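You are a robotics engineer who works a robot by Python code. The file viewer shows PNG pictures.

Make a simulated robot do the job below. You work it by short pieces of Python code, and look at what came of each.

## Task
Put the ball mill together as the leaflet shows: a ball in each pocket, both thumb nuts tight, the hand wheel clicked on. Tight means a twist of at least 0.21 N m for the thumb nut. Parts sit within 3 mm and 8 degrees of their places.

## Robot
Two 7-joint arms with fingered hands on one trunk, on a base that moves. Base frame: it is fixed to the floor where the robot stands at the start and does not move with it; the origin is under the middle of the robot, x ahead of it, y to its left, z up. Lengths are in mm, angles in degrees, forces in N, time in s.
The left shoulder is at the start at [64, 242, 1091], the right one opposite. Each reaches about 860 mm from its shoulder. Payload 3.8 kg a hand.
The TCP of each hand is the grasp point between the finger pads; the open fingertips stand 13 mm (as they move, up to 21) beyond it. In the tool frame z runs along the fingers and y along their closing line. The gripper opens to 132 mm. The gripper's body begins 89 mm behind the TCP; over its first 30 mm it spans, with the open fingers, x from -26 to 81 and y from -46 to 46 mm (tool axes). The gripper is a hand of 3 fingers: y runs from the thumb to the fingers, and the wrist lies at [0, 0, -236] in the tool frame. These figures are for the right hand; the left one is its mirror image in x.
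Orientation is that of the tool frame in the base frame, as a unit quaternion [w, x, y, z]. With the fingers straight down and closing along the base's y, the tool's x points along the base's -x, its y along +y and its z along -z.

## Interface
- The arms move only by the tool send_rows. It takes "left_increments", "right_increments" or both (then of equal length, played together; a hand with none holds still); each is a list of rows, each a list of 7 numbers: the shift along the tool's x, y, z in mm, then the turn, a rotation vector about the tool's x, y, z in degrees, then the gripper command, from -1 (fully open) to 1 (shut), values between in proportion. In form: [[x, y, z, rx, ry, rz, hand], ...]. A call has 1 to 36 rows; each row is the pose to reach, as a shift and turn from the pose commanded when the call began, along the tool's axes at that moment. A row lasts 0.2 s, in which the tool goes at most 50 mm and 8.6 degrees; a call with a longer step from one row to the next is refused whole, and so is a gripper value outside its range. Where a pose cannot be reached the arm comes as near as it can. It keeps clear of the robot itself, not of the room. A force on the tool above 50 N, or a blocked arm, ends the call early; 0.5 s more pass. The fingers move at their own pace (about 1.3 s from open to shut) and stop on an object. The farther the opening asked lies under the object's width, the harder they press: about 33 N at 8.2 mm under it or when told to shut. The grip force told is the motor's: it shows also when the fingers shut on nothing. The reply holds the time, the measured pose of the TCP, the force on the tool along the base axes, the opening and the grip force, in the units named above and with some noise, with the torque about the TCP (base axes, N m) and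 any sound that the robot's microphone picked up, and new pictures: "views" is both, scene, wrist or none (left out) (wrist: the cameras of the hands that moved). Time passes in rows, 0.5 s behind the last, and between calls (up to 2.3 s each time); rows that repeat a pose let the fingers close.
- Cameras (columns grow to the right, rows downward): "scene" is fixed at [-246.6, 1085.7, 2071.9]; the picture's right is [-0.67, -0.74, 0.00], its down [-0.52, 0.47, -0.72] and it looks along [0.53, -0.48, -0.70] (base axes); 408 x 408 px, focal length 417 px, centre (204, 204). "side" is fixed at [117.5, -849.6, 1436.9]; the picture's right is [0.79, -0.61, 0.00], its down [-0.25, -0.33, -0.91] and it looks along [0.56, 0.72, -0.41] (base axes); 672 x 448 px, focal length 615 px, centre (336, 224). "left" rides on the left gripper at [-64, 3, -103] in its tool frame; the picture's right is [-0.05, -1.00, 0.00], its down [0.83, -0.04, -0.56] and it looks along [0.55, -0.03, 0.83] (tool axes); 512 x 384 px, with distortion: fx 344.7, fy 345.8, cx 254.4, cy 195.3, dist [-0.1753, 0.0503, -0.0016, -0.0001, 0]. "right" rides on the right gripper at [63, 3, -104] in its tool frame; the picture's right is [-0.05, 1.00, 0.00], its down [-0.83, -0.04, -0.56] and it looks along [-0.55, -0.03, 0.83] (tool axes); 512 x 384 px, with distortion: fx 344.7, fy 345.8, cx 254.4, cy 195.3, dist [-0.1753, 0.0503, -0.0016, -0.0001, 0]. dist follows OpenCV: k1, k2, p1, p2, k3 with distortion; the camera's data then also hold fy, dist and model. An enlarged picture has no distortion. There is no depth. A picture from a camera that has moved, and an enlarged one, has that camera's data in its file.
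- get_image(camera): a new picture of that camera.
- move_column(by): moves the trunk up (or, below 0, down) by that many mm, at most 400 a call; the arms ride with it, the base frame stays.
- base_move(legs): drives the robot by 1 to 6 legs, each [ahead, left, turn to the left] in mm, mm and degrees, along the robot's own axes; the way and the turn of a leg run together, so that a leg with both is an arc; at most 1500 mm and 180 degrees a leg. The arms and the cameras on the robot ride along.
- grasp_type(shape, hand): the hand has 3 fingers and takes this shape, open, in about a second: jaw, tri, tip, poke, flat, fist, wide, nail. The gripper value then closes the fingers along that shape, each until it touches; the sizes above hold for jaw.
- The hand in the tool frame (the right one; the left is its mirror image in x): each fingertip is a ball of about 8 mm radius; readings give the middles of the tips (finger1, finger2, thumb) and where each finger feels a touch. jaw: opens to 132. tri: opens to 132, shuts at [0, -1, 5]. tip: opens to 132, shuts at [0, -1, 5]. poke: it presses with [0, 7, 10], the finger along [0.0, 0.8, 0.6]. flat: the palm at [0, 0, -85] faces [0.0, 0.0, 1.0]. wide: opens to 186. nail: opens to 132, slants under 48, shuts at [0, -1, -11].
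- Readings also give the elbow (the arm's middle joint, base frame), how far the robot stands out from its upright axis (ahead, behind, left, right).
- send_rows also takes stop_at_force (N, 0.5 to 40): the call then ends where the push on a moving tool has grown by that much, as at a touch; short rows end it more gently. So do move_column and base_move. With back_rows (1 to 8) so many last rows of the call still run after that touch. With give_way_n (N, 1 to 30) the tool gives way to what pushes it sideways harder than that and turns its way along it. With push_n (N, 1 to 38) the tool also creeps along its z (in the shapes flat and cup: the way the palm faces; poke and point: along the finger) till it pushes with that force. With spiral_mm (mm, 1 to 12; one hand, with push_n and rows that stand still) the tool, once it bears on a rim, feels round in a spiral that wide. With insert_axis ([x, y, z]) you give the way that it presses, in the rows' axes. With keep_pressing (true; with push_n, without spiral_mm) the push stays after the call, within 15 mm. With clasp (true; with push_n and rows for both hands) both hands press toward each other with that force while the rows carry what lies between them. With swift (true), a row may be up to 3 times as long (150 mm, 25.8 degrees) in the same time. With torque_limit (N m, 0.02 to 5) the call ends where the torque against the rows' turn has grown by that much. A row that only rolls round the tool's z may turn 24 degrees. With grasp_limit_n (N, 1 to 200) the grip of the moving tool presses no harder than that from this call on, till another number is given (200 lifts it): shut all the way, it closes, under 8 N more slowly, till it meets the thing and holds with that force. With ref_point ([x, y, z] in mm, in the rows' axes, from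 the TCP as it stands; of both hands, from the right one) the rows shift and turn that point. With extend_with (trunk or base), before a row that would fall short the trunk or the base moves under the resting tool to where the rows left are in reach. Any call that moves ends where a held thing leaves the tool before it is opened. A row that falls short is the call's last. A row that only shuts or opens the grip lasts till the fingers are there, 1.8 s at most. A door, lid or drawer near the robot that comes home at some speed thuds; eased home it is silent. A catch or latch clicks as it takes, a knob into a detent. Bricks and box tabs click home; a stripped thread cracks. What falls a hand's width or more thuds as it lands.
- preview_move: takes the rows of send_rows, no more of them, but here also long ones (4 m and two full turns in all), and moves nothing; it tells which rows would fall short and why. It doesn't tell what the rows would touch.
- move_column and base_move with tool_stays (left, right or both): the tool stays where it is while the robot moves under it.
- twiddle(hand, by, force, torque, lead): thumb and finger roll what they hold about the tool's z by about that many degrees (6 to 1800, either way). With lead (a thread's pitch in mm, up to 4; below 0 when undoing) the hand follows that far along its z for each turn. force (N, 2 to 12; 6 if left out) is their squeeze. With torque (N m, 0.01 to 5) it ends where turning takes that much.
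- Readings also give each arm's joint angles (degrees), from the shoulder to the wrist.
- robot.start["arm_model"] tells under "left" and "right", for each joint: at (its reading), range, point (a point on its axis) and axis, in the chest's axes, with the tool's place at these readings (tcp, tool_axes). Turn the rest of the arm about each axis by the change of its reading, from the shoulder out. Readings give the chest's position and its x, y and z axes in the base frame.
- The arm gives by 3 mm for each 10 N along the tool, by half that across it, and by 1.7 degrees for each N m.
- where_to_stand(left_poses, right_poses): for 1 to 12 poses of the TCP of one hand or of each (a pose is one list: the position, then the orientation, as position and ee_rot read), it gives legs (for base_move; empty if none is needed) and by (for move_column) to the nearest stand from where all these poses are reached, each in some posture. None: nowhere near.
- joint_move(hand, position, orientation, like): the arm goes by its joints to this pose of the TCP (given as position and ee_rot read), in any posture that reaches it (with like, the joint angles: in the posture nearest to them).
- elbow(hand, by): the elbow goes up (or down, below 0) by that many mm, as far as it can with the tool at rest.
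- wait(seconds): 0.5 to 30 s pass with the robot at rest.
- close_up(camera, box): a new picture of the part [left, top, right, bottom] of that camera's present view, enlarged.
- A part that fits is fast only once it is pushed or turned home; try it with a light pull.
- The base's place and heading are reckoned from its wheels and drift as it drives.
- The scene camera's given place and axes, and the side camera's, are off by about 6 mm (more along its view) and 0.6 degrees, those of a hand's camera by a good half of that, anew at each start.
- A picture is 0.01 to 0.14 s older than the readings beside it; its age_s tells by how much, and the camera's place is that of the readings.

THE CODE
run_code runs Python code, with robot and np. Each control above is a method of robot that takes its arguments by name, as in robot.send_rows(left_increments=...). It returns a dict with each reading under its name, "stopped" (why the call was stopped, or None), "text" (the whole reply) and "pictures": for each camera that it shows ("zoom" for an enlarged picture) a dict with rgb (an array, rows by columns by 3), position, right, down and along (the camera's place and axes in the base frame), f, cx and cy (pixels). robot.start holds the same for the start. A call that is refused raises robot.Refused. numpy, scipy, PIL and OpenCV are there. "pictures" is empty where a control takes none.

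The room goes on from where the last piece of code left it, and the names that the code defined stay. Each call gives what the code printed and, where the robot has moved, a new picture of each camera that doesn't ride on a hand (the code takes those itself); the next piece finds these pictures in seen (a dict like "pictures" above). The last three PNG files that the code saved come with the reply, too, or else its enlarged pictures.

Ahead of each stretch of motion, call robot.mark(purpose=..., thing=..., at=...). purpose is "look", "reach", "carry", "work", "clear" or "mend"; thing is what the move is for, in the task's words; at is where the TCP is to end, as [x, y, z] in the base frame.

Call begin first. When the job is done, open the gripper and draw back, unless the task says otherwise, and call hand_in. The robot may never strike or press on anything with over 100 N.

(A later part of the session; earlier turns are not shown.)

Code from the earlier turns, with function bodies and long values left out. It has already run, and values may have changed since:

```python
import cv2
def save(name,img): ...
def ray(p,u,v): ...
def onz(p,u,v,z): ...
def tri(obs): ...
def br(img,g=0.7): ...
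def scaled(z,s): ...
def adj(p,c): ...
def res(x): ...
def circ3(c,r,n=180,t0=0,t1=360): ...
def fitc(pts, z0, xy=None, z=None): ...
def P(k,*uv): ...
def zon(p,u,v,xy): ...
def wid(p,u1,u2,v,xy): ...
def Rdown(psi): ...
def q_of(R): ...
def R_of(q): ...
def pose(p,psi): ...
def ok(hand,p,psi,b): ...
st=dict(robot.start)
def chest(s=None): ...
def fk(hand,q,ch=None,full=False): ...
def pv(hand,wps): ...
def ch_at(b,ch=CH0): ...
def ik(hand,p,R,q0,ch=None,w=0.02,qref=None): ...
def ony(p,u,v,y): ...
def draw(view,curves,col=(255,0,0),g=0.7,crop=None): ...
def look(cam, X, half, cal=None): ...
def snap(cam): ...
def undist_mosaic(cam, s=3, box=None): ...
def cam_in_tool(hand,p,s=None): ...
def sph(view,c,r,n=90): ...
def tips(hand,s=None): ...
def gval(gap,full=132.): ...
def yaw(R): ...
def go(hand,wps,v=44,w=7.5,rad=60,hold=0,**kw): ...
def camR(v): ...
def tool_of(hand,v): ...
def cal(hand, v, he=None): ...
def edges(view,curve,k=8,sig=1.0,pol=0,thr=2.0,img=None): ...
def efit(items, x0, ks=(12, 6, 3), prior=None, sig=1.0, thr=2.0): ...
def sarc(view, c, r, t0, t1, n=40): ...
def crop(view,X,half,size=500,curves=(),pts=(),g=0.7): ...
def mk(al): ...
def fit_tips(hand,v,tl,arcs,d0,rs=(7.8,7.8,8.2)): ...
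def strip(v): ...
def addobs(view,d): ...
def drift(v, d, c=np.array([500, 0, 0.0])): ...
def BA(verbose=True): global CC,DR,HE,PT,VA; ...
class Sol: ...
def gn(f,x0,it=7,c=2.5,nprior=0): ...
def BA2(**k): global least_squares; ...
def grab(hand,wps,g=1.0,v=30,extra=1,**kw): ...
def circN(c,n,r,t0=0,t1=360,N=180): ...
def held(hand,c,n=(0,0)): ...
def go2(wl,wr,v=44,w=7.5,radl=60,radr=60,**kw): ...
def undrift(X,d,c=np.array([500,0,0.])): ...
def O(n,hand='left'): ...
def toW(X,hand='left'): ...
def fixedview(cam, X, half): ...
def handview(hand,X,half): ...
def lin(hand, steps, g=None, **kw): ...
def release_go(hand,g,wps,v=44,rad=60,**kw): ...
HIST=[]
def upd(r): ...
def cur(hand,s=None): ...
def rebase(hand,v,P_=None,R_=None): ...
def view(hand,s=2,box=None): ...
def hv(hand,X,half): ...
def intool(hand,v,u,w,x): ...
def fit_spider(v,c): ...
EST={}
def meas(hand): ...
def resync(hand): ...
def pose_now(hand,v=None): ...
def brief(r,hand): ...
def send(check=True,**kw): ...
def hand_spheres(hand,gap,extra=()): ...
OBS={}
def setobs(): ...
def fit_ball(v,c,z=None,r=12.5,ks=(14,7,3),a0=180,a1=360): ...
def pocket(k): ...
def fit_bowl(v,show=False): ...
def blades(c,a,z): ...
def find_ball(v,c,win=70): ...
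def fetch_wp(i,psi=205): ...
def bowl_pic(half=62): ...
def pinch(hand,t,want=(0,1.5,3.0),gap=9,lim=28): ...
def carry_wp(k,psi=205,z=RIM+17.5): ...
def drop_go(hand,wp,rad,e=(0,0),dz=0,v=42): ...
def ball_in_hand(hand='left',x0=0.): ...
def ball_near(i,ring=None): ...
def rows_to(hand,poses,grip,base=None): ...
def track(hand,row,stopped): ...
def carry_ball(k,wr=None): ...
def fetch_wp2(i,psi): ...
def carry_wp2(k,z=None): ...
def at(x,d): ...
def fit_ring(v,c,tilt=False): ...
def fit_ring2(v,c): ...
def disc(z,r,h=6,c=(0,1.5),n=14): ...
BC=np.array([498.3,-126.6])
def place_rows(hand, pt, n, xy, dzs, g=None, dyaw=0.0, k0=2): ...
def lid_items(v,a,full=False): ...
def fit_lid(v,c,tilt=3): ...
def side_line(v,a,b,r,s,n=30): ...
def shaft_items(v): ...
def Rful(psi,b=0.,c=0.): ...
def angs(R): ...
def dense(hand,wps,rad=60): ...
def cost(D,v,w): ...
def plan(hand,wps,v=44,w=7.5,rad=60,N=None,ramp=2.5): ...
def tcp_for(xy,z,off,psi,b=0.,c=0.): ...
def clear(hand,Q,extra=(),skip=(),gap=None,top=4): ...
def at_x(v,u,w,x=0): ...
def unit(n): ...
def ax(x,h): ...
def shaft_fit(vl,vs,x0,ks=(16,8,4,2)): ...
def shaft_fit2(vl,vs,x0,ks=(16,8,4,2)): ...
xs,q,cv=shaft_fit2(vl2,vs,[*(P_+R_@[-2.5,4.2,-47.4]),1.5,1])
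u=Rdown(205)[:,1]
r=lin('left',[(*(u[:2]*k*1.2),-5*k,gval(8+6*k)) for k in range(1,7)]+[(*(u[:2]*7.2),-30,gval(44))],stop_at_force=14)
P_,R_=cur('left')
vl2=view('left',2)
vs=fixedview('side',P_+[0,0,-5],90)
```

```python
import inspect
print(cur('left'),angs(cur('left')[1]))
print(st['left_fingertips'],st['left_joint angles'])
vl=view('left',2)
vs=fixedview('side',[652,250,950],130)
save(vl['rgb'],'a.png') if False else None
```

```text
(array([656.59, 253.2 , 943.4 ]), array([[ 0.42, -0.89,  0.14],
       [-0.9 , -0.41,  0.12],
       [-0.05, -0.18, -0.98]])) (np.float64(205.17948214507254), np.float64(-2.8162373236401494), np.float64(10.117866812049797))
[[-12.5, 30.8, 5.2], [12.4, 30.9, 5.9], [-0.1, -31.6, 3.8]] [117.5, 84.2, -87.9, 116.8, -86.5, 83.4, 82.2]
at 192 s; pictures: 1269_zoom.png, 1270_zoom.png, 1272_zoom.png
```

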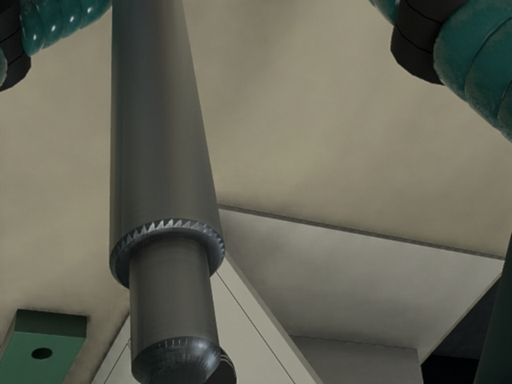

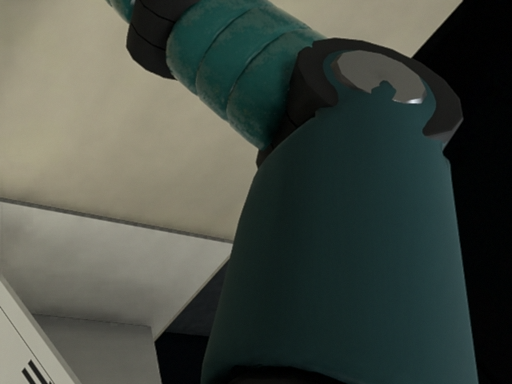

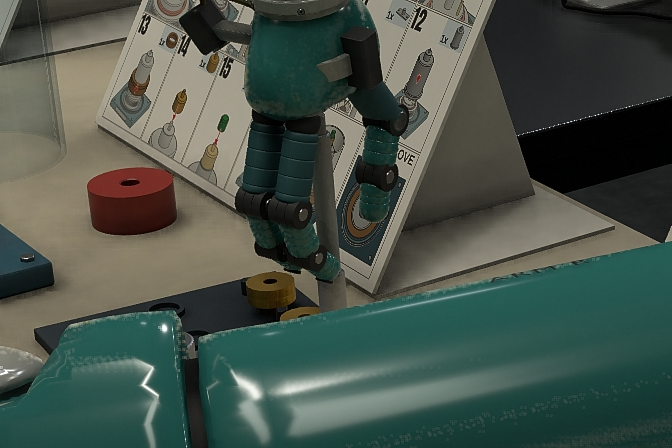

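```python
x0=[652,250,1020,0,0]
im0=draw(vl,[circN(ax(np.array(x0,float),h),[0,0],r,0,360,40) for h,r in[(0,4),(12,6),(98,8),(130,8),(130,14)]])
x,q,cs=shaft_fit2(vl,vs,x0)
print(x,q)
im=draw(vl,cs[:5]+[circN(ax(x,h),x[3:5],r,0,360,40) for h,r in[(12,6),(98,8),(130,8)]])
save('a.png',np.hstack([im0,im])[:,:2000] if im.shape[1]<=1000 else im)
save('b.png',draw(vs,cs[5:]))
print(im.shape)
```

```text
[ 652.72  250.73 1019.04    0.21   -0.1    -5.39] (0.36, 0.73, 127)
(887, 1186, 3)
at 192 s; pictures: a.png, b.png
```

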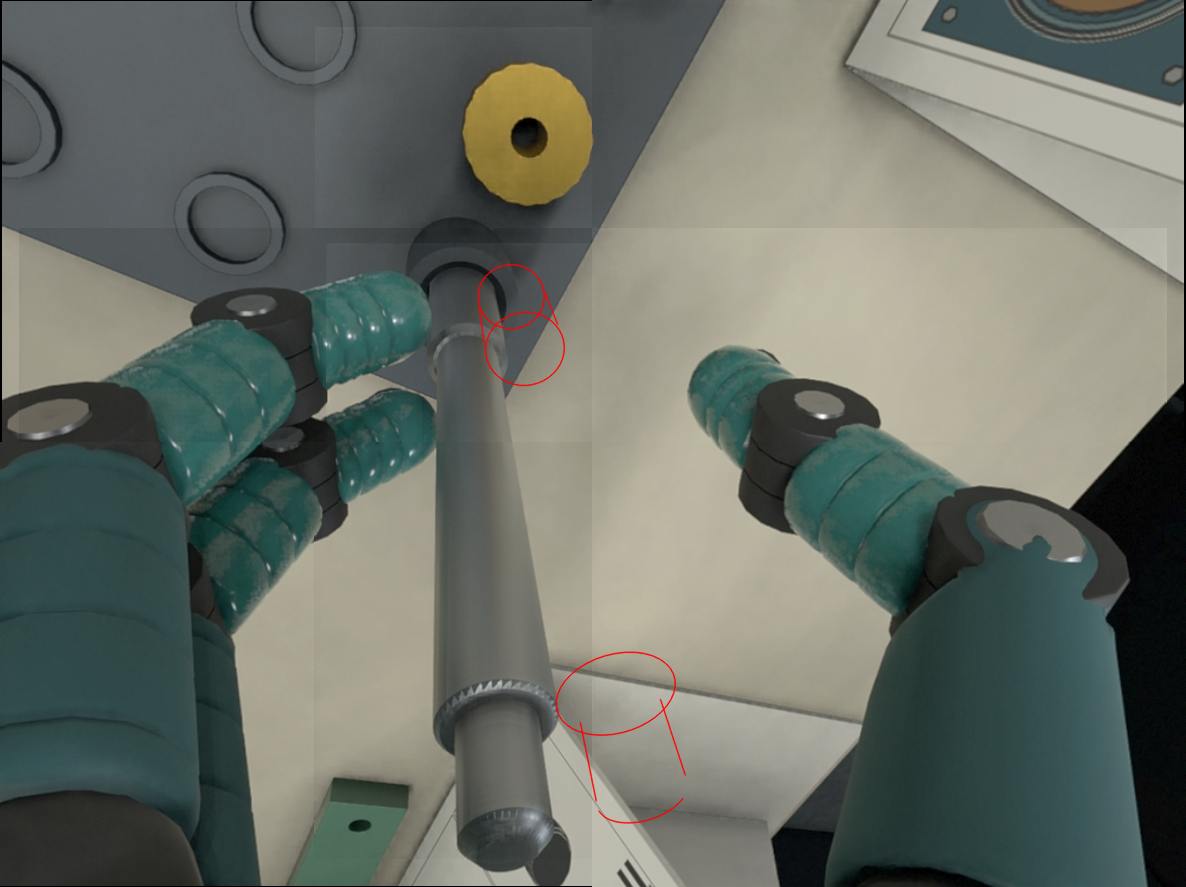

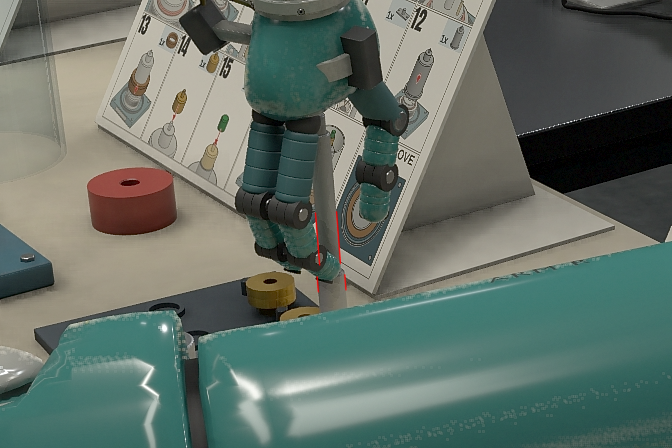

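```python
print(vl['position'],vl['f'],vl['cx'],vl['cy'])
print('nut',onz(vl,528,135,880),'holder',onz(vl,460,283,890),'shoulder',onz(vl,467,355,922),'sh12',onz(vl,496,722,1008),'top',onz(vl,505,842,1020))
print(meas('left'),EST['left'])
print(O('nut1'),O('shaft'))
```

```text
[ 617.13  295.57 1051.09] 689.4 588.4529688024152 449.08098591549293
nut [641.96 284.85 880.  ] holder [639.58 249.54 890.  ] shoulder [641.86 245.68 922.  ] sh12 [ 642.12  245.28 1008.  ] top [ 641.66  246.14 1020.  ]
(array([656.5 , 253.36, 943.01]), array([[ 0.42, -0.89,  0.14],
       [-0.9 , -0.41,  0.12],
       [-0.05, -0.18, -0.98]])) [array([656.59, 253.2 , 943.4 ]), array([[ 0.42, -0.89,  0.14],
       [-0.9 , -0.41,  0.12],
       [-0.05, -0.18, -0.98]]), np.float64(0.14987433622222207)]
[652.87 289.95 880.17] [ 653.41  249.74 1020.56]
at 192 s; pictures: none, as the robot has not moved
```

```python
a=robot.start['pictures']['side']['rgb']; b=robot.get_image(camera='side')['pictures']['side']['rgb']
a2=robot.start['pictures']['scene']['rgb']; b2=robot.get_image(camera='scene')['pictures']['scene']['rgb']
def up(im,box,s): 
    return cv2.resize(np.ascontiguousarray(im[box[1]:box[3],box[0]:box[2]]),None,fx=s,fy=s,interpolation=cv2.INTER_CUBIC)
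save('a.png',np.vstack([br(up(a,[130,130,430,280],4),0.7),br(up(b,[130,130,430,280],4),0.7)]))
sc=fixedview('scene',[600,300,880],200)
save('b.png',draw(sc,[np.array([O(n)]) for n in('nut1','nut2','w1','w2','wheel')]))
ss=fixedview('side',[640,330,880],110)
save('c.png',draw(ss,[np.array([O(n)]) for n in('nut1','nut2','w1','w2','wheel')]))
print([ (h.get('time'),np.round(h['left_position'],1),np.round(h['left_wrist_force'],1),h['left_finger_gap']) for h in HIST[-8:]])
```

```text
[(173.2, array([658. , 252.4, 973.1]), array([ 0. ,  0.8, -0.7]), 36.5), (176.1, array([657.9, 252.3, 973.2]), array([-0.4, -1.1,  0.4]), 36.5), (179.8, array([656.1, 252.3, 973.9]), array([ 0.9,  0. , -0.7]), 0.2), (183.6, array([ 654.7,  249.8, 1041. ]), array([-0.1,  0.8, -2. ]), 0.2), (185.7, array([ 665. ,  253.3, 1011.7]), array([-0.3, -0.1, -2.1]), 0.2), (188.3, array([665.4, 258.2, 975.1]), array([ 0.7, -0.5, -0.5]), 0.2), (190.2, array([664.3, 256.9, 975.2]), array([ 1.5, -0.2,  4.2]), 8.6), (192.0, array([656.6, 253.2, 943.4]), array([0.4, 0.6, 0.3]), 44.8)]
at 192 s; pictures: a.png, b.png, c.png
```

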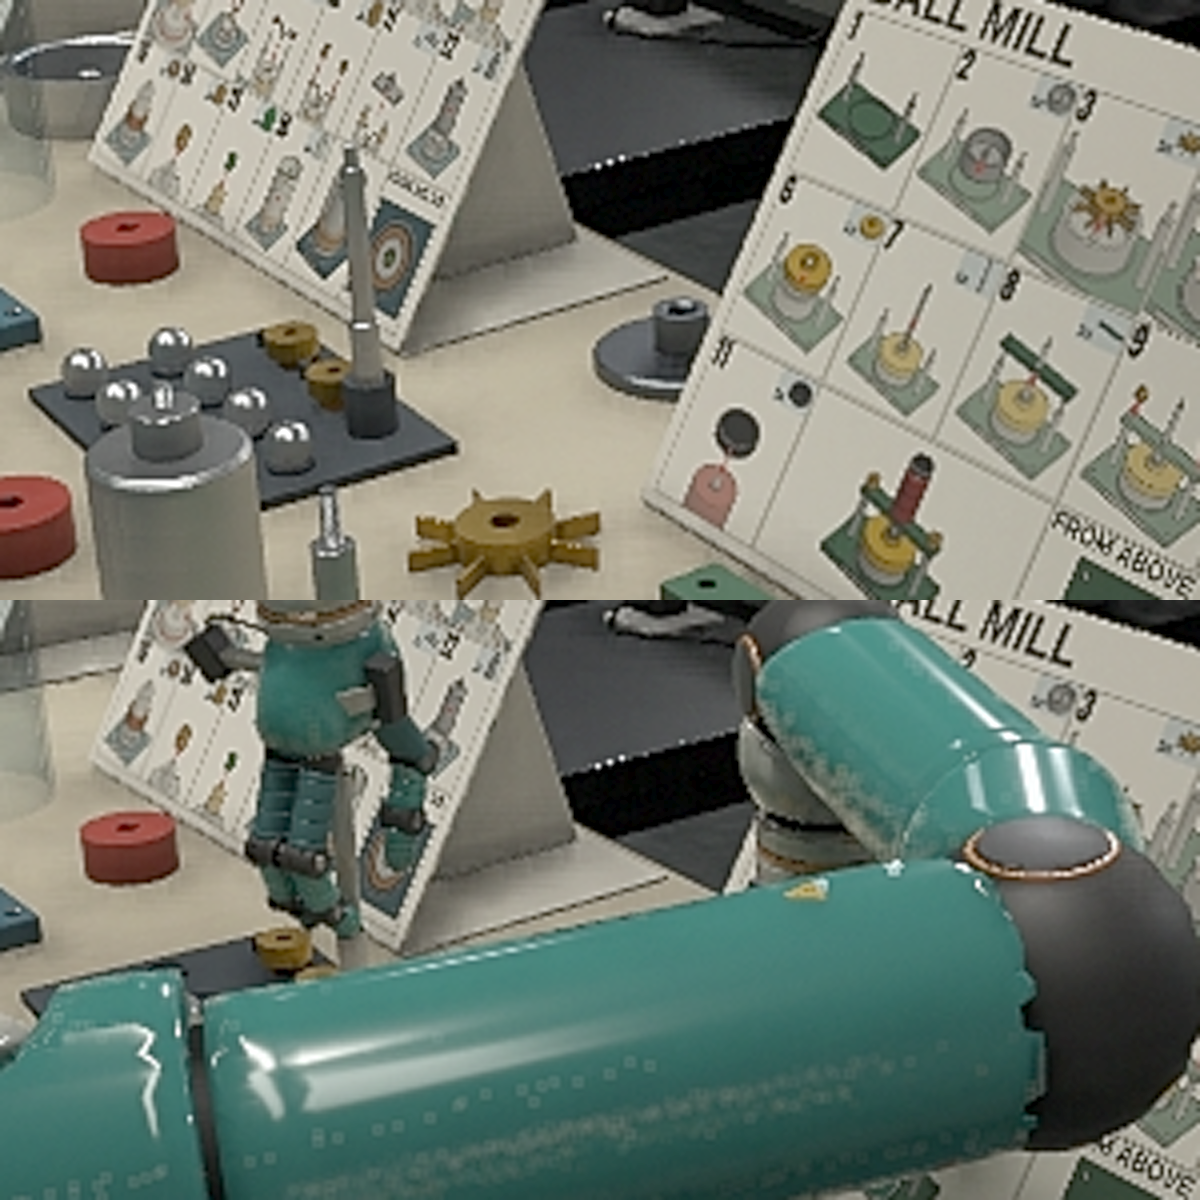

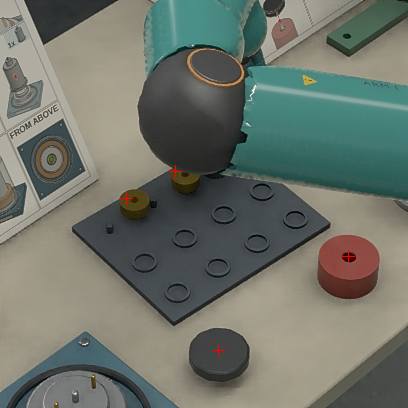

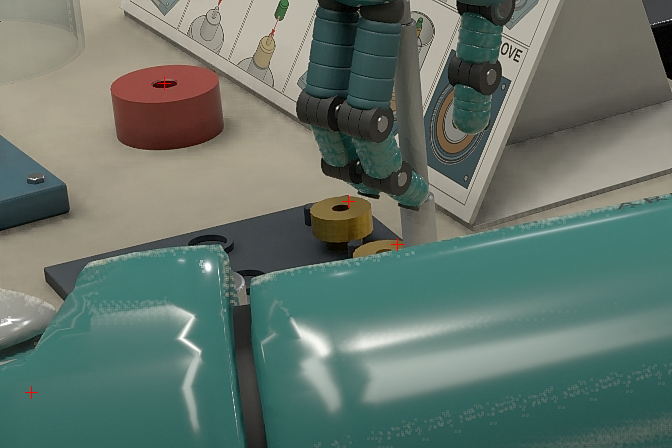

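```python
x,q,cs=shaft_fit2(vl,vs,[642,245.6,1020,0,0],ks=(10,6,3,2))
print(x,q)
im=draw(vl,cs[:5]+[circN(ax(x,h),x[3:5],r,0,360,40) for h,r in[(12,6),(98,8),(130,8)]])
XS=x.copy()
y,q,E=efit([(vl,lambda y:circN(np.r_[y[:2],880],[0,0],y[2],0,360,60)),(vl,lambda y:circN(np.r_[y[:2],880],[0,0],y[3],0,360,30))],[642,284.8,15,4],ks=(6,3,2))
print(y,q)
save('a.png',im)
```

```text
[ 642.6   244.52 1020.08    0.09   -0.08    0.98] (0.23, 0.85, 184)
[642.48 284.45  14.77   4.22] (0.19, 1.0, 90)
at 192 s; pictures: a.png
```

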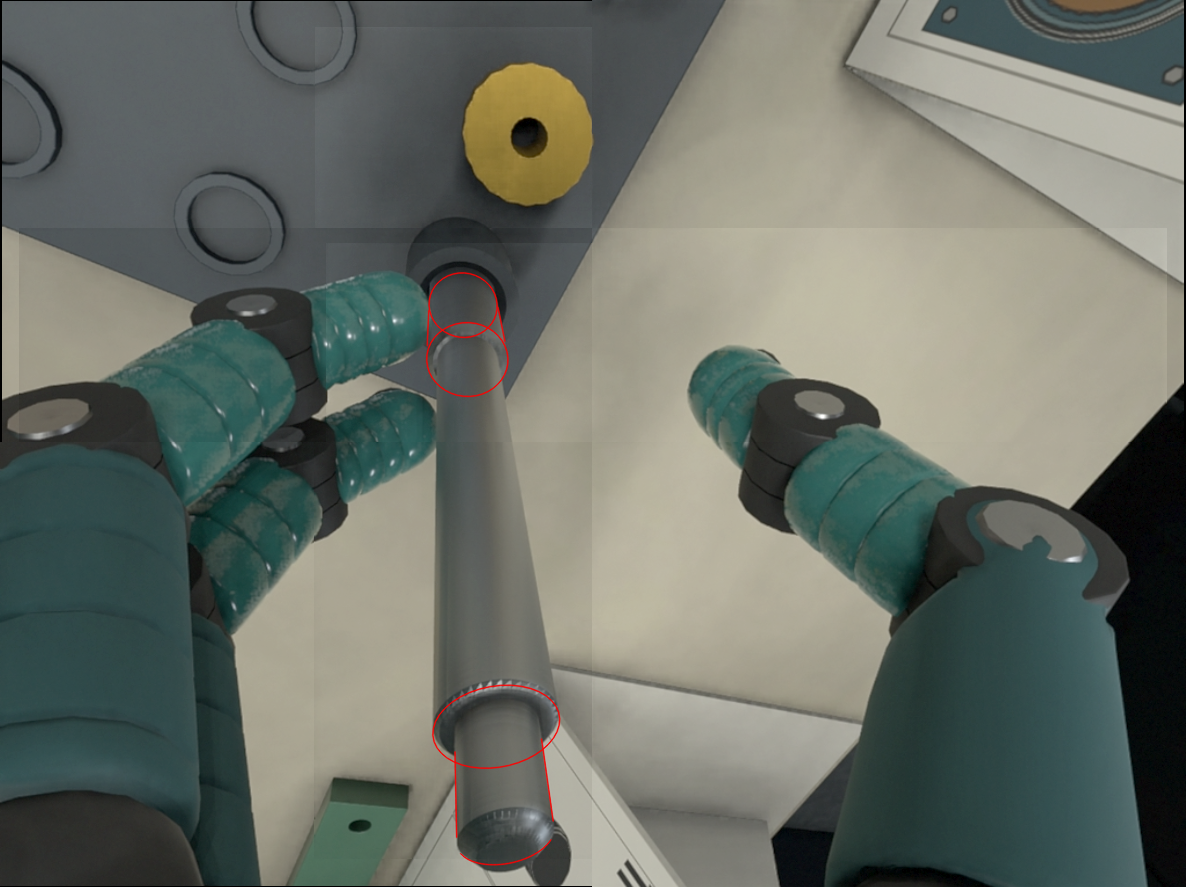

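```python
SH=np.array([642.6,244.5]); B_=22
OBS['shaft'][:2]=SH; OBS['holder'][:2]=SH; OBS['nut1'][:2]=[642.5,284.5]; OBS['nut2'][:2]=[649,346]
pA=tcp_for(SH,941,[0,2.5,4.5],205,B_); pB=tcp_for(SH,912,[0,2.5,4.5],205,B_)
print(pA,pB)
wps=[(pA,205,gval(40),B_,0),(pB,205,gval(30),B_,0)]
rows,Q=plan('left',wps,v=14,w=5,rad=6)
for q_ in Q:
    R=Rful(q_[3],q_[5],q_[6]); print(q_.round(1),(R.T@(np.r_[SH,1020]-q_[:3])).round(1),(R.T@(np.r_[SH,1008]-q_[:3])).round(1),(R.T@(np.r_[SH,q_[2]-4]-q_[:3])).round(1))
print(clear('left',Q,skip=('shaft',)))
print(robot.preview_move(left_increments=rows)['text'])
for p in [tcp_for(BC,1040,[0,2.5,4.5],205,B_),tcp_for(BC,968,[0,2.5,4.5],205,B_)]:
    print(robot.preview_move(left_increments=rows_to('left',[(p,Rful(205,B_))],[0]))['text'])
```

```text
[644.15 247.08 945.17] [644.15 247.08 916.17]
[656.1 253.  943.5 205.2   0.3  -1.9   9.8] [ -0.7   2.7 -78.1] [ -0.3   4.7 -66.3] [ 2.1 16.3  1.2]
[654.8 252.3 943.7 205.2   0.3   0.7   8.7] [  2.8   2.7 -77.6] [  2.7   4.5 -65.8] [ 1.8 14.9  1.8]
[652.8 251.3 943.9 205.1   0.4   4.8   7. ] [  8.2   2.8 -76.5] [  7.2   4.2 -64.7] [ 1.5 12.5  2.6]
[650.6 250.2 944.3 205.1   0.4   9.2   5.2] [ 13.9   2.8 -75. ] [ 12.    3.9 -63.3] [ 1.2 10.   3.3]
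[648.4 249.2 944.5 205.1   0.4  13.5   3.4] [ 19.4   2.8 -73.3] [ 16.6   3.5 -61.6] [0.8 7.5 3.9]
[646.2 248.1 944.  205.    0.4  17.9   1.7] [ 25.    2.7 -71.9] [ 21.3   3.  -60.5] [0.4 4.9 4.2]
[644.2 247.1 939.3 205.    0.4  22.    0. ] [ 31.8   2.5 -74.2] [ 27.3   2.5 -63.1] [0.1 2.5 4.3]
[644.2 247.1 926.7 205.    0.5  22.    0. ] [ 36.5   2.5 -85.8] [ 32.    2.5 -74.7] [0.1 2.5 4.3]
[644.2 247.1 918.8 205.    0.5  22.    0. ] [ 39.5   2.5 -93.2] [ 35.    2.5 -82.1] [0.1 2.5 4.3]
[644.2 247.1 916.2 205.    0.5  22.    0. ] [ 40.5   2.5 -95.6] [ 36.    2.5 -84.5] [0.1 2.5 4.3]
[('holder', (9.7, [644, 247, 916])), ('nut1', (29.9, [644, 247, 916])), ('nut2', (73.0, [644, 247, 916])), ('leaf1', (84.2, [644, 247, 916]))]
every row is in reach
left fingertips at the last pose, as now bent (base frame): [[612.0, 243.0, 907.0], [622.0, 222.0, 915.0], [673.0, 259.0, 912.0]]
every row is in reach
left fingertips at the last pose, as now bent (base frame): [[467.0, -128.0, 1034.0], [477.0, -149.0, 1043.0], [528.0, -112.0, 1040.0]]
every row is in reach
left fingertips at the last pose, as now bent (base frame): [[467.0, -128.0, 962.0], [477.0, -149.0, 971.0], [528.0, -112.0, 968.0]]
at 192 s; pictures: scene, side
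```

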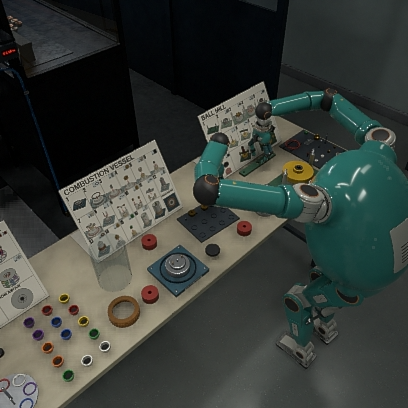

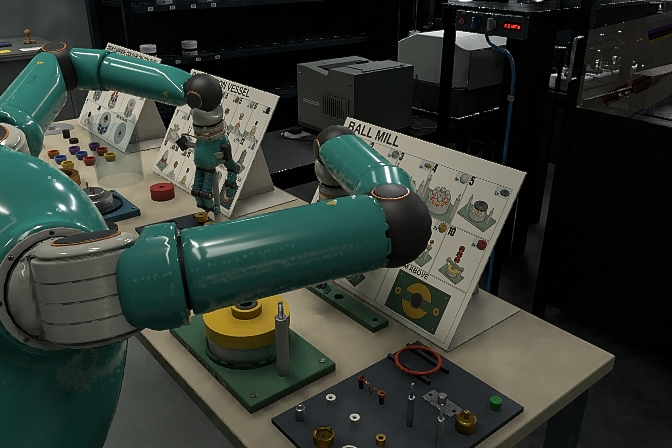

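```python
robot.mark(purpose='mend',thing='shaft',at=[float(a) for a in pB])
r=send(left_increments=rows,stop_at_force=3)
print(r.get('left_touch'),r['left_fingertips'],angs(cur('left')[1]),st['right_elbow'])
vl=view('left',2)
x=XS
im=draw(vl,[circN(ax(x,h),x[3:5],r_,0,360,40) for h,r_ in[(98,8),(130,8)]]+[side_line(vl,ax(x,60),ax(x,96),6,s) for s in(1,-1)])
save('a.png',im)
vs=fixedview('side',[642,245,970],110); save('b.png',br(vs['rgb'],0.7))
```

```text
t=194.9 L pos=[645.3, 247.8, 914.6] F=[0.6, -0.2, 0.0] T=[-0.01, 0.0, -0.01] gap=31.6 grip=0.0 q=[105, 98, -85, 117, -70, 58, 62]
   est [644.37 247.26 915.93] yaw 205.0 innov [ 0.71  0.58 -0.78]
None [[-12.2, 22.8, 4.5], [11.6, 23.5, 4.5], [-0.3, -23.2, 4.3]] (np.float64(205.0170619876949), np.float64(21.94851827967662), np.float64(0.032936770533802)) [566.8, -366.1, 1135.2]
at 195 s; pictures: scene, side, a.png, b.png
```

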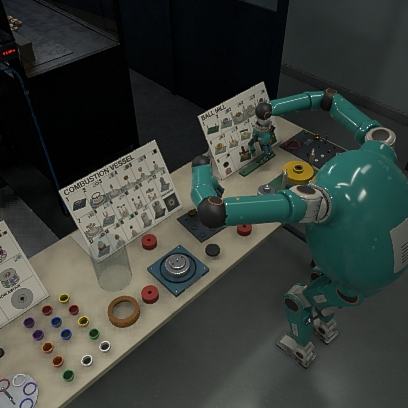

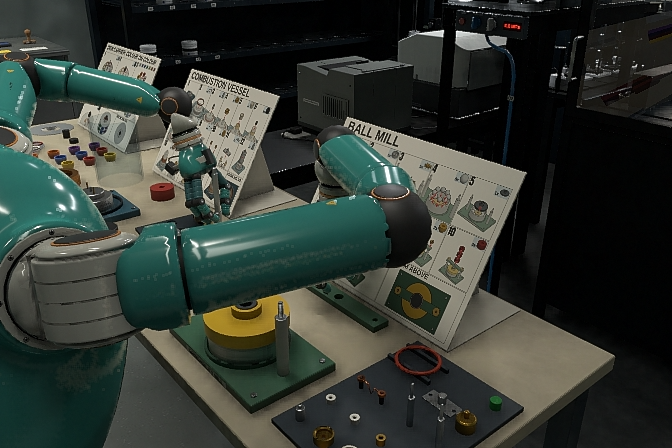

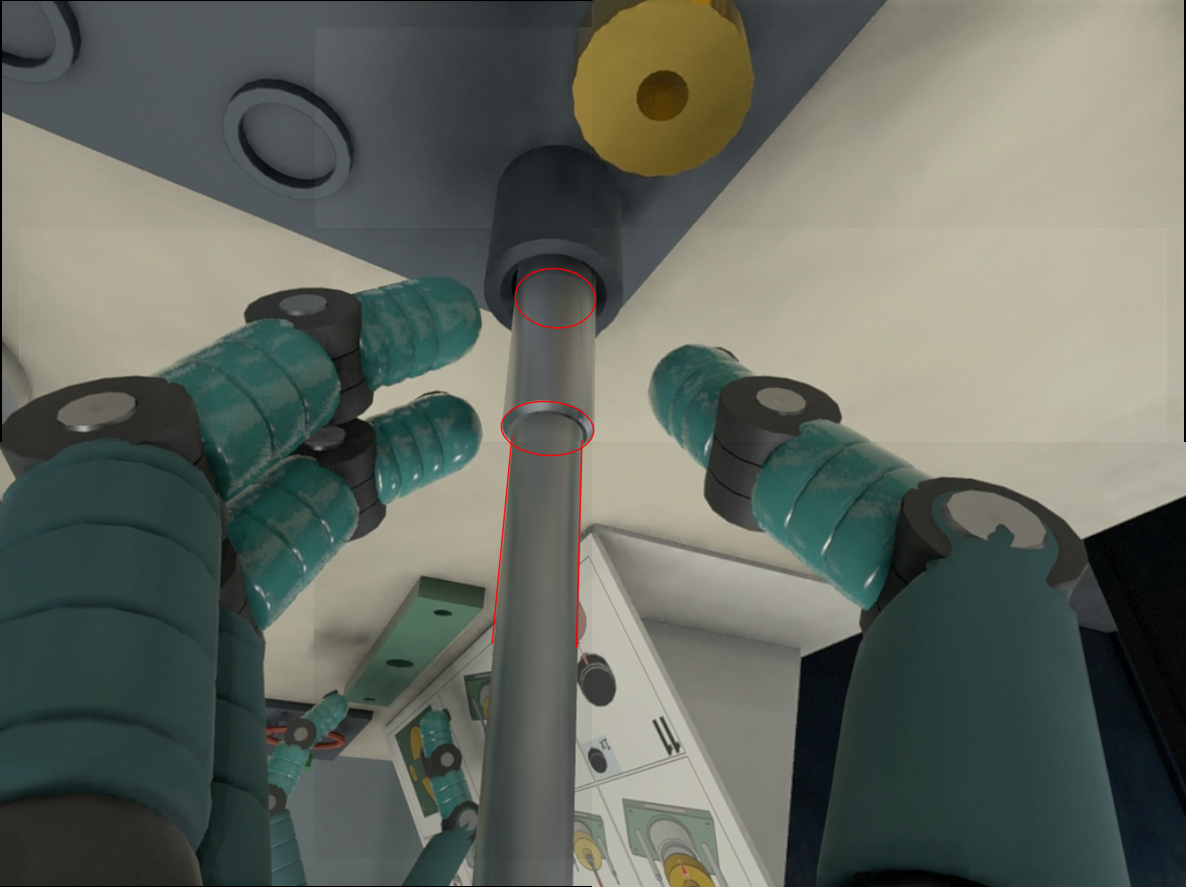

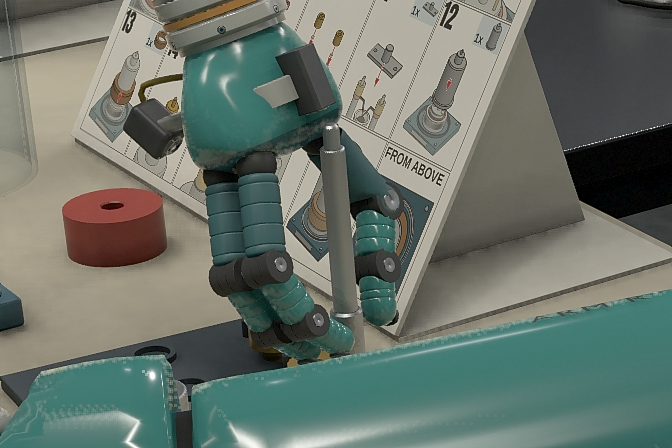

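```python
robot.mark(purpose='reach',thing='shaft',at=[float(a) for a in pB])
r=lin('left',[(0,0,0,gval(3)),(0,0,0,gval(3))],grasp_limit_n=20)
print(r.get('left_touch'),r['left_fingertips'],r.get('left_mean force'))
vl=view('left',2)
x=XS
im=draw(vl,[circN(ax(x,h),x[3:5],r_,0,360,40) for h,r_ in[(98,8),(130,8)]]+[side_line(vl,ax(x,60),ax(x,96),6,s) for s in(1,-1)])
save('a.png',im)
vs=fixedview('side',[642,245,970],110); save('b.png',br(vs['rgb'],0.7))
```

```text
t=196.9 L pos=[644.9, 247.9, 914.1] F=[-1.4, 0.8, 0.2] Fm=[-0.24, 0.1, -0.02] T=[0.0, 0.07, -0.01] gap=9.7 grip=20.0 touch=[[-7.0, 9.2, 9.0], [8.4, 7.7, 3.4], [0.1, -4.0, 3.3]] q=[105, 98, -85, 117, -70, 58, 62]
   est [644.39 247.42 915.61] yaw 205.1 innov [ 0.07  0.52 -1.06]
[[-7.0, 9.2, 9.0], [8.4, 7.7, 3.4], [0.1, -4.0, 3.3]] [[-11.5, 12.0, 4.2], [12.8, 10.8, 3.6], [0.1, -10.4, 2.7]] [-0.24, 0.1, -0.02]
at 197 s; pictures: scene, side, a.png, b.png
```

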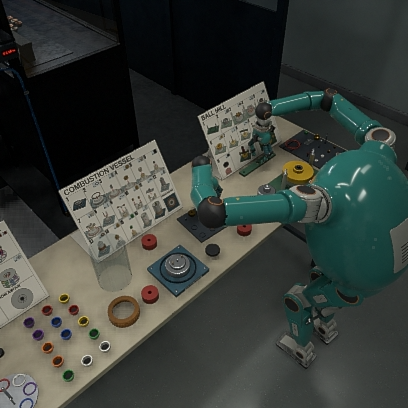

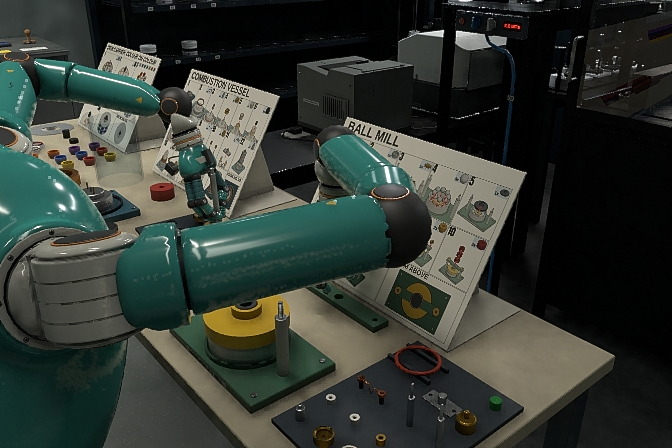

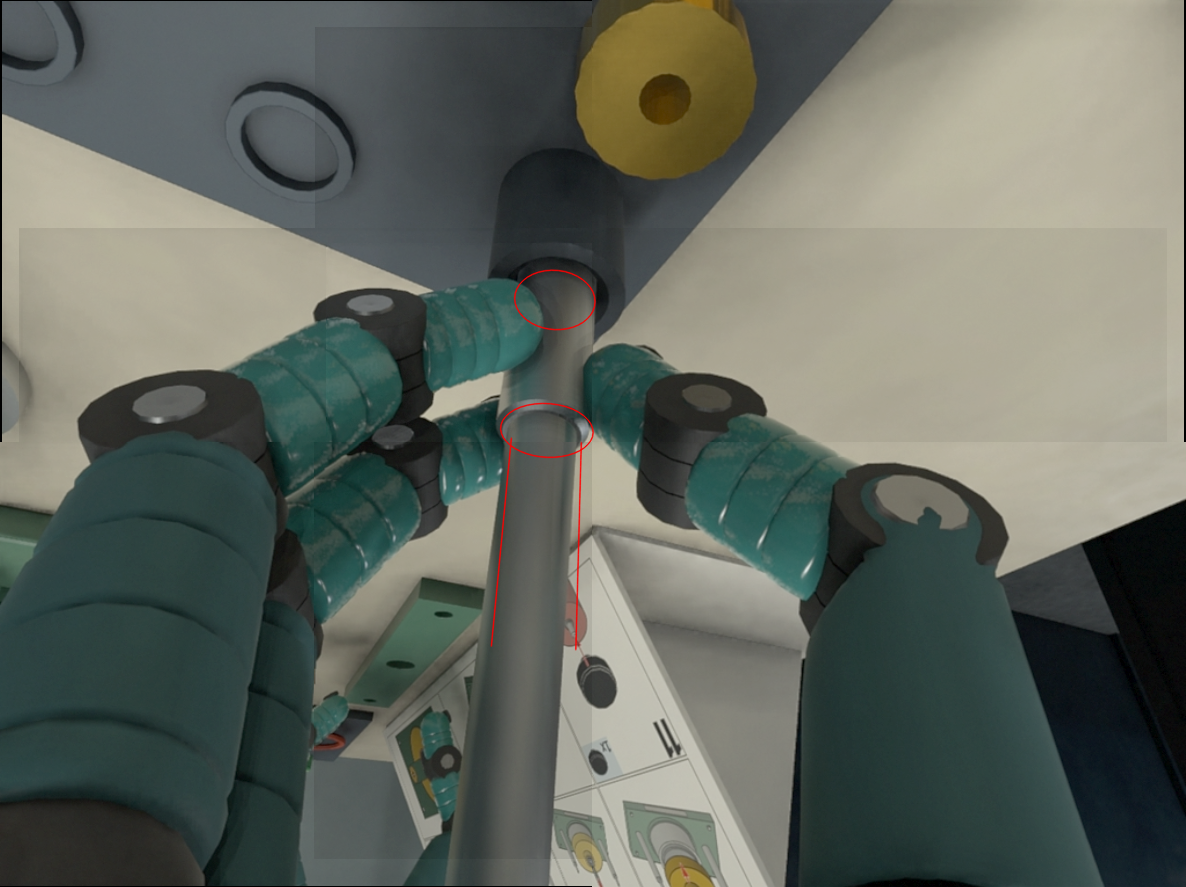

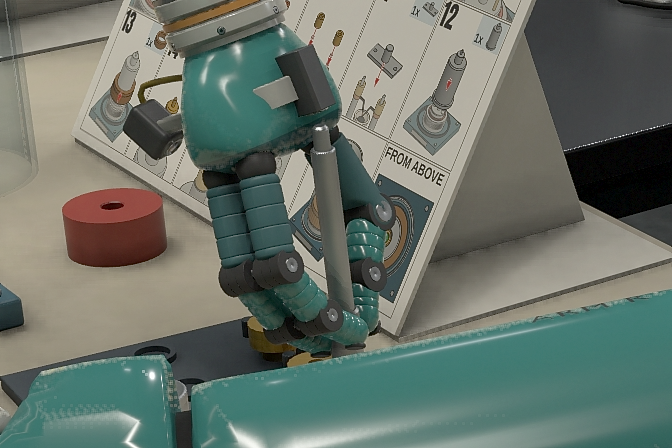

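```python
robot.mark(purpose='carry',thing='shaft',at=[643,248,986])
r=lin('left',[(-0.03*z,0.02*z,z) for z in(2,7,14,23,33,45,57,66,70)])
print(r.get('left_touch'),r['left_fingertips'])
vl=view('left',2)
save('a.png',br(vl['rgb'],0.7))
vs=fixedview('side',[642,245,1010],110); save('b.png',br(vs['rgb'],0.7))
```

```text
t=198.9 L pos=[641.0, 249.0, 984.8] F=[-0.5, 0.9, -2.4] T=[0.02, 0.01, 0.0] gap=9.5 grip=20.5 touch=[[-8.5, 9.1, 5.8], [7.2, 9.0, 2.8], [0.0, -4.1, 2.7]] q=[110, 100, -79, 115, -64, 69, 63]
   est [641.82 248.7  985.42] yaw 205.1 innov [-1.51 -0.38 -0.61]
[[-8.5, 9.1, 5.8], [7.2, 9.0, 2.8], [0.0, -4.1, 2.7]] [[-11.2, 12.0, 5.0], [12.8, 10.8, 3.6], [-0.2, -10.1, 2.1]]
at 199 s; pictures: scene, side, a.png, b.png
```

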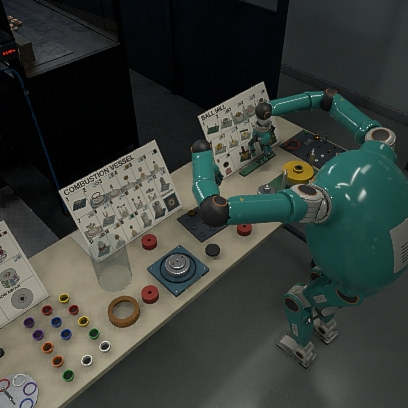

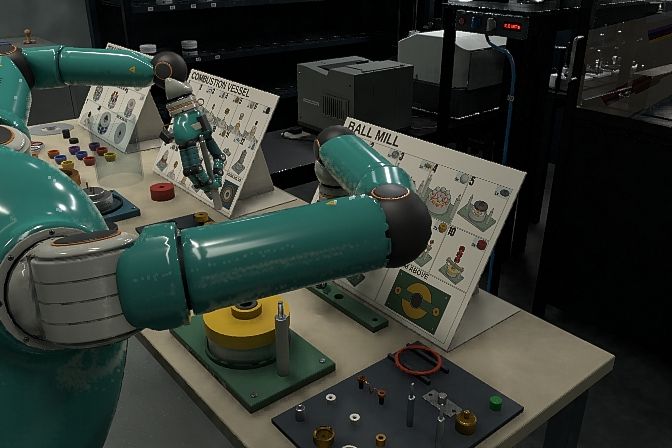

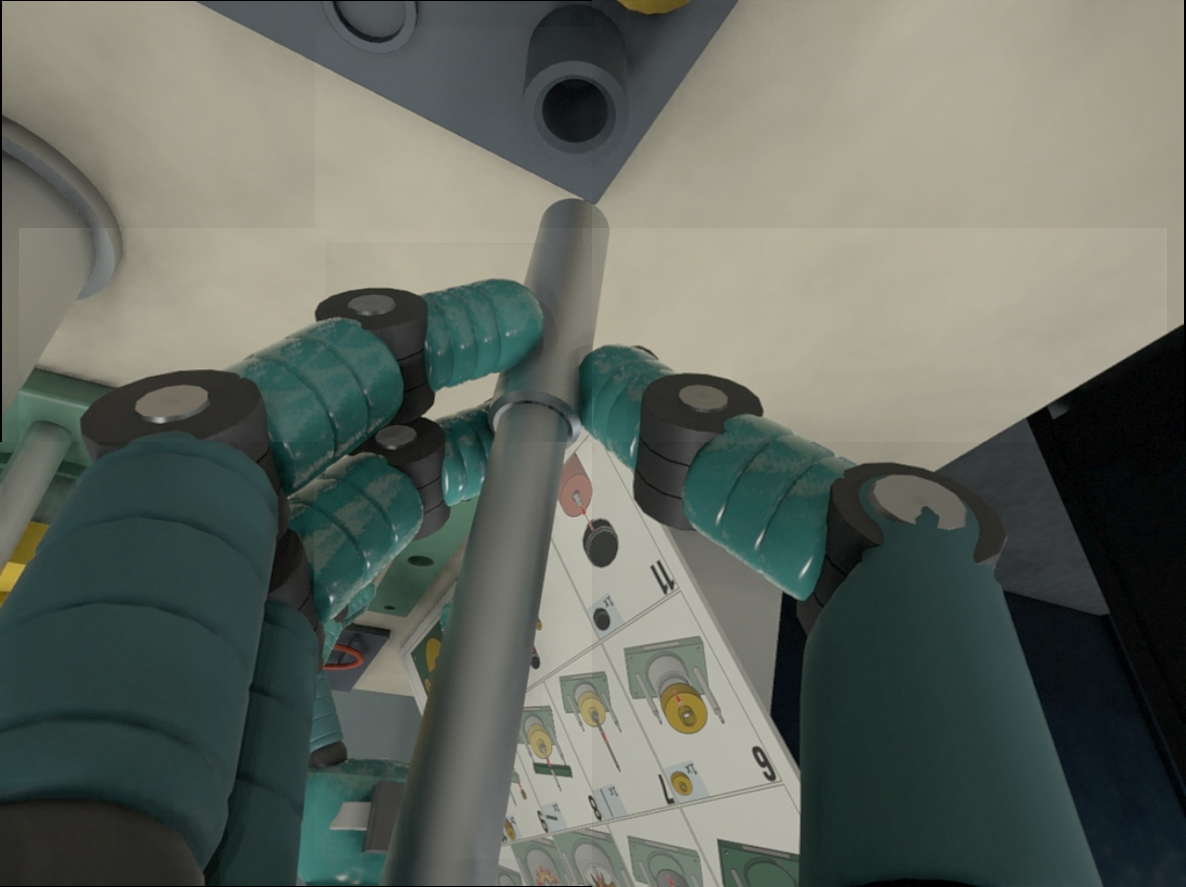

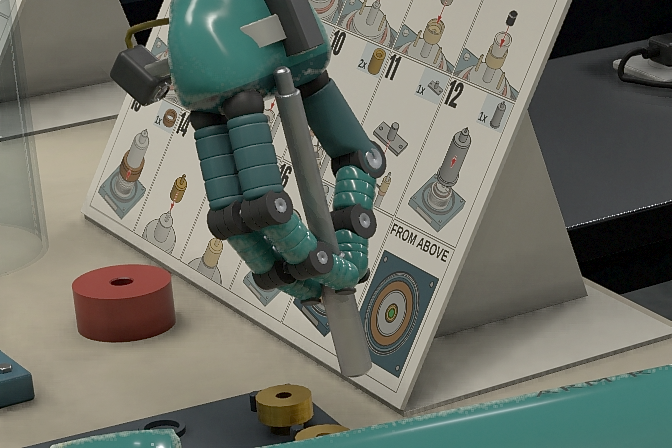

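```python
def shaft_fit3(vl,vs,x0,ks=(16,8,4,2),side=True,off=(1,0)):
    a=yaw(cur('left')[1])
    it=[(vl,lambda x,s=s:side_line(vl,ax(x,135),ax(x,157),8,s)) for s in(1,-1)]+[(vl,lambda x,s=s:side_line(vl,ax(x,35),ax(x,92),6,s,40)) for s in(1,-1)]
    it+=[(vl,lambda x:circN(ax(x,160),x[3:5],8,a-150,a-30,20)),(vl,lambda x:circN(ax(x,99),x[3:5],8,a-160,a-20,20))]
    if side:
        o=lambda x:x[5]*vs['right']+x[6]*vs['down']
        it+=[(vs,lambda x,s=s:side_line(vs,ax(x,16)+o(x),ax(x,70)+o(x),6,s)) for s in(1,-1)]+[(vs,lambda x,s=s:side_line(vs,ax(x,130)+o(x),ax(x,157)+o(x),8,s,15)) for s in(1,-1)]
        it+=[(vs,lambda x:circN(ax(x,160)+o(x),x[3:5],8,185,305,15))]
    x,q,E=efit(it,[*x0[:5],*off],ks=ks,prior=[5,5,5,5,5,1.5,1.5]); return x,q,[i[1](x) for i in it]
def tri2(v1,u1,v2,u2):
    A=np.zeros((3,3)); b=np.zeros(3)
    for v,u in((v1,u1),(v2,u2)):
        d=ray(v,*u); d=d/np.linalg.norm(d); M=np.eye(3)-np.outer(d,d); A+=M; b+=M@v['position']
    return np.linalg.solve(A,b)
foot=tri2(vl,(576,218),vs,(356,368)); shl=tri2(vl,(535,420),vs,(330,262)); print(foot,shl,np.linalg.norm(foot-shl))
u=(shl-foot)/np.linalg.norm(shl-foot); x0=np.r_[shl+98*u,np.degrees(u[:2]/u[2])]
x,q,cs=shaft_fit3(vl,vs,x0,ks=(25,16,8,4,2)); print(x0,x,q)
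save('a.png',draw(vl,cs[:6])); save('b.png',draw(vs,cs[6:]+[np.array([ax(x,0)])]))
print(held('left',ax(x,161),x[3:5]),held('left',ax(x,0))[0],held('left',ax(x,98))[0])
```

```text
[645.15 245.26 931.4 ] [637.53 246.23 990.56] 59.654367250724384
[ 625.    247.82 1087.74   -7.39    0.94] [ 623.78  253.72 1091.83   -7.66    4.14    0.71    1.69] (0.15, 0.88, 264)
(array([-12.98,  -0.12,  51.65]), array([ 14.91,   5.1 , -55.78])) [  28.43   14.06 -103.29] [ 3.22  5.43 -8.98]
at 199 s; pictures: a.png, b.png
```

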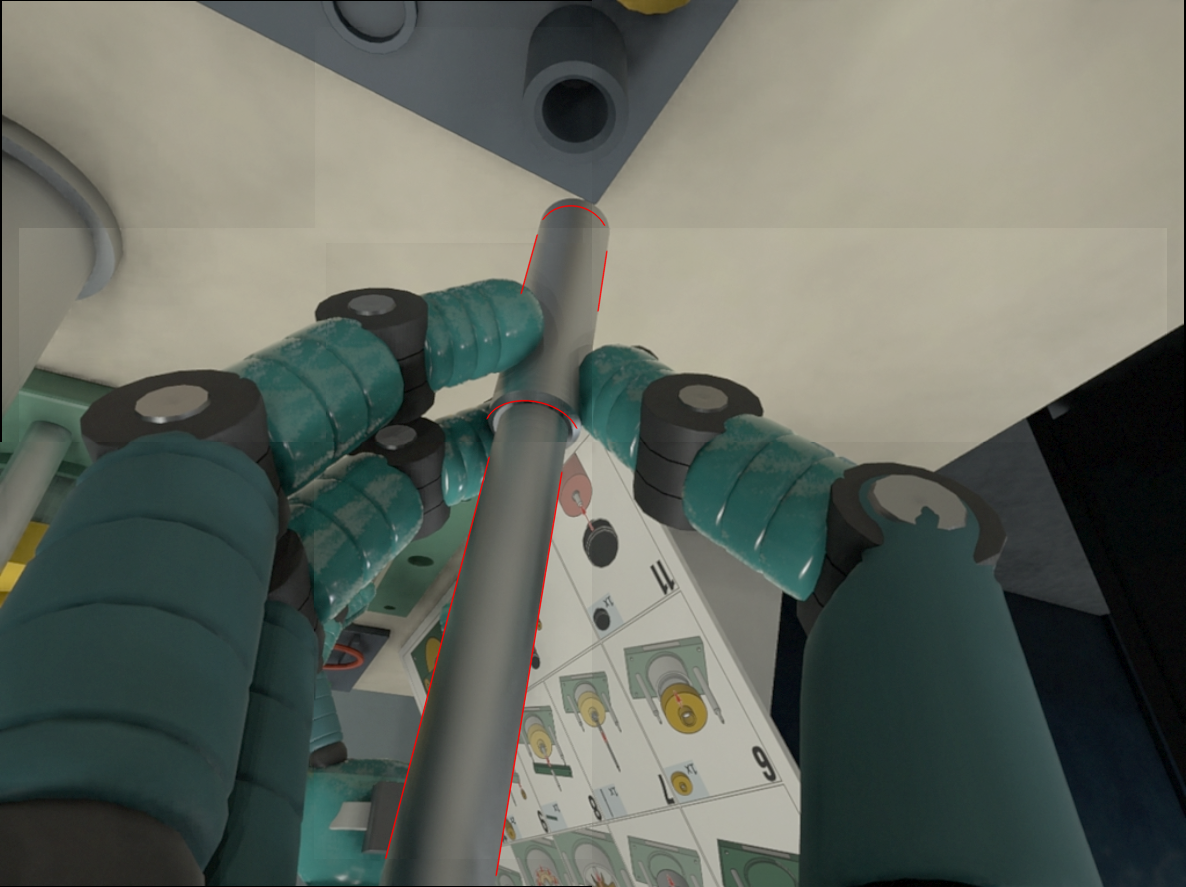

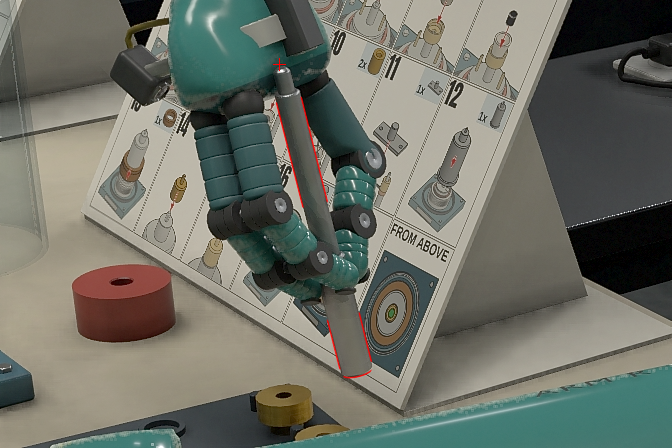

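```python
x0=np.r_[ax(x,3),x[3:5]]
x,q,cs=shaft_fit3(vl,vs,x0,ks=(4,3,2)); print(x,q)
im=draw(vl,cs[:6])[170:470,430:700]; im2=draw(vs,cs[6:]+[np.array([ax(x,0)])])[50:390,240:420]
save('a.png',np.hstack([cv2.resize(im,None,fx=3.4,fy=3.4,interpolation=cv2.INTER_CUBIC)[:1020],cv2.resize(im2,None,fx=3,fy=3,interpolation=cv2.INTER_CUBIC)[:1020]]))
FT,UP=held('left',ax(x,161),x[3:5]); print(FT,UP,held('left',ax(x,0))[0],held('left',ax(x,98))[0])
def bg(u):
    g=np.degrees(np.arctan(u[1]/u[2])); return np.degrees(np.arctan(u[0]/np.hypot(u[1],u[2]))),g
b,c=bg(UP); print(b,c,Rful(205,b,c)@UP)
pH=tcp_for(BC,954,FT,205,b,c); print(pH)
P0=cur('left')[0]
wps=[([615,190,1062],205,None,b,c),(pH+[8,25,60],205,None,b,c),(pH,205,None,b,c)]
rows,Q=plan('left',wps,v=36,w=4,rad=[70,45],ramp=3.5)
ex=[[*(FT+UP/np.linalg.norm(UP)*h),8] for h in(4,20,40)]
print(len(rows),clear('left',Q,extra=ex,skip=('shaft',),top=6))
print(robot.preview_move(left_increments=rows)['text'])
```

```text
[ 624.12  253.41 1089.48   -7.62    3.96    0.24   -0.39] (0.22, 0.93, 278)
[-13.94  -0.39  53.86] [ 15.07   5.14 -55.71] [  27.94   13.88 -100.94] [ 2.45  5.19 -6.71]
15.076555216820704 -5.268475064610633 [ 0.   -0.   57.94]
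[ 502.22 -124.22 1009.45]
17 [('ring boss', (9.0, [502, -124, 1009])), ('lid', (25.0, [502, -124, 1009])), ('studL', (33.0, [532, -40, 1068])), ('holder', (36.2, [642, 249, 985])), ('bowl', (40.0, [502, -124, 1009])), ('postL', (50.1, [532, -40, 1068]))]
every row is in reach
left fingertips at the last pose, as now bent (base frame): [[486.0, -119.0, 1004.0], [496.0, -139.0, 1011.0], [510.0, -120.0, 1008.0]]
at 199 s; pictures: scene, side, a.png
```

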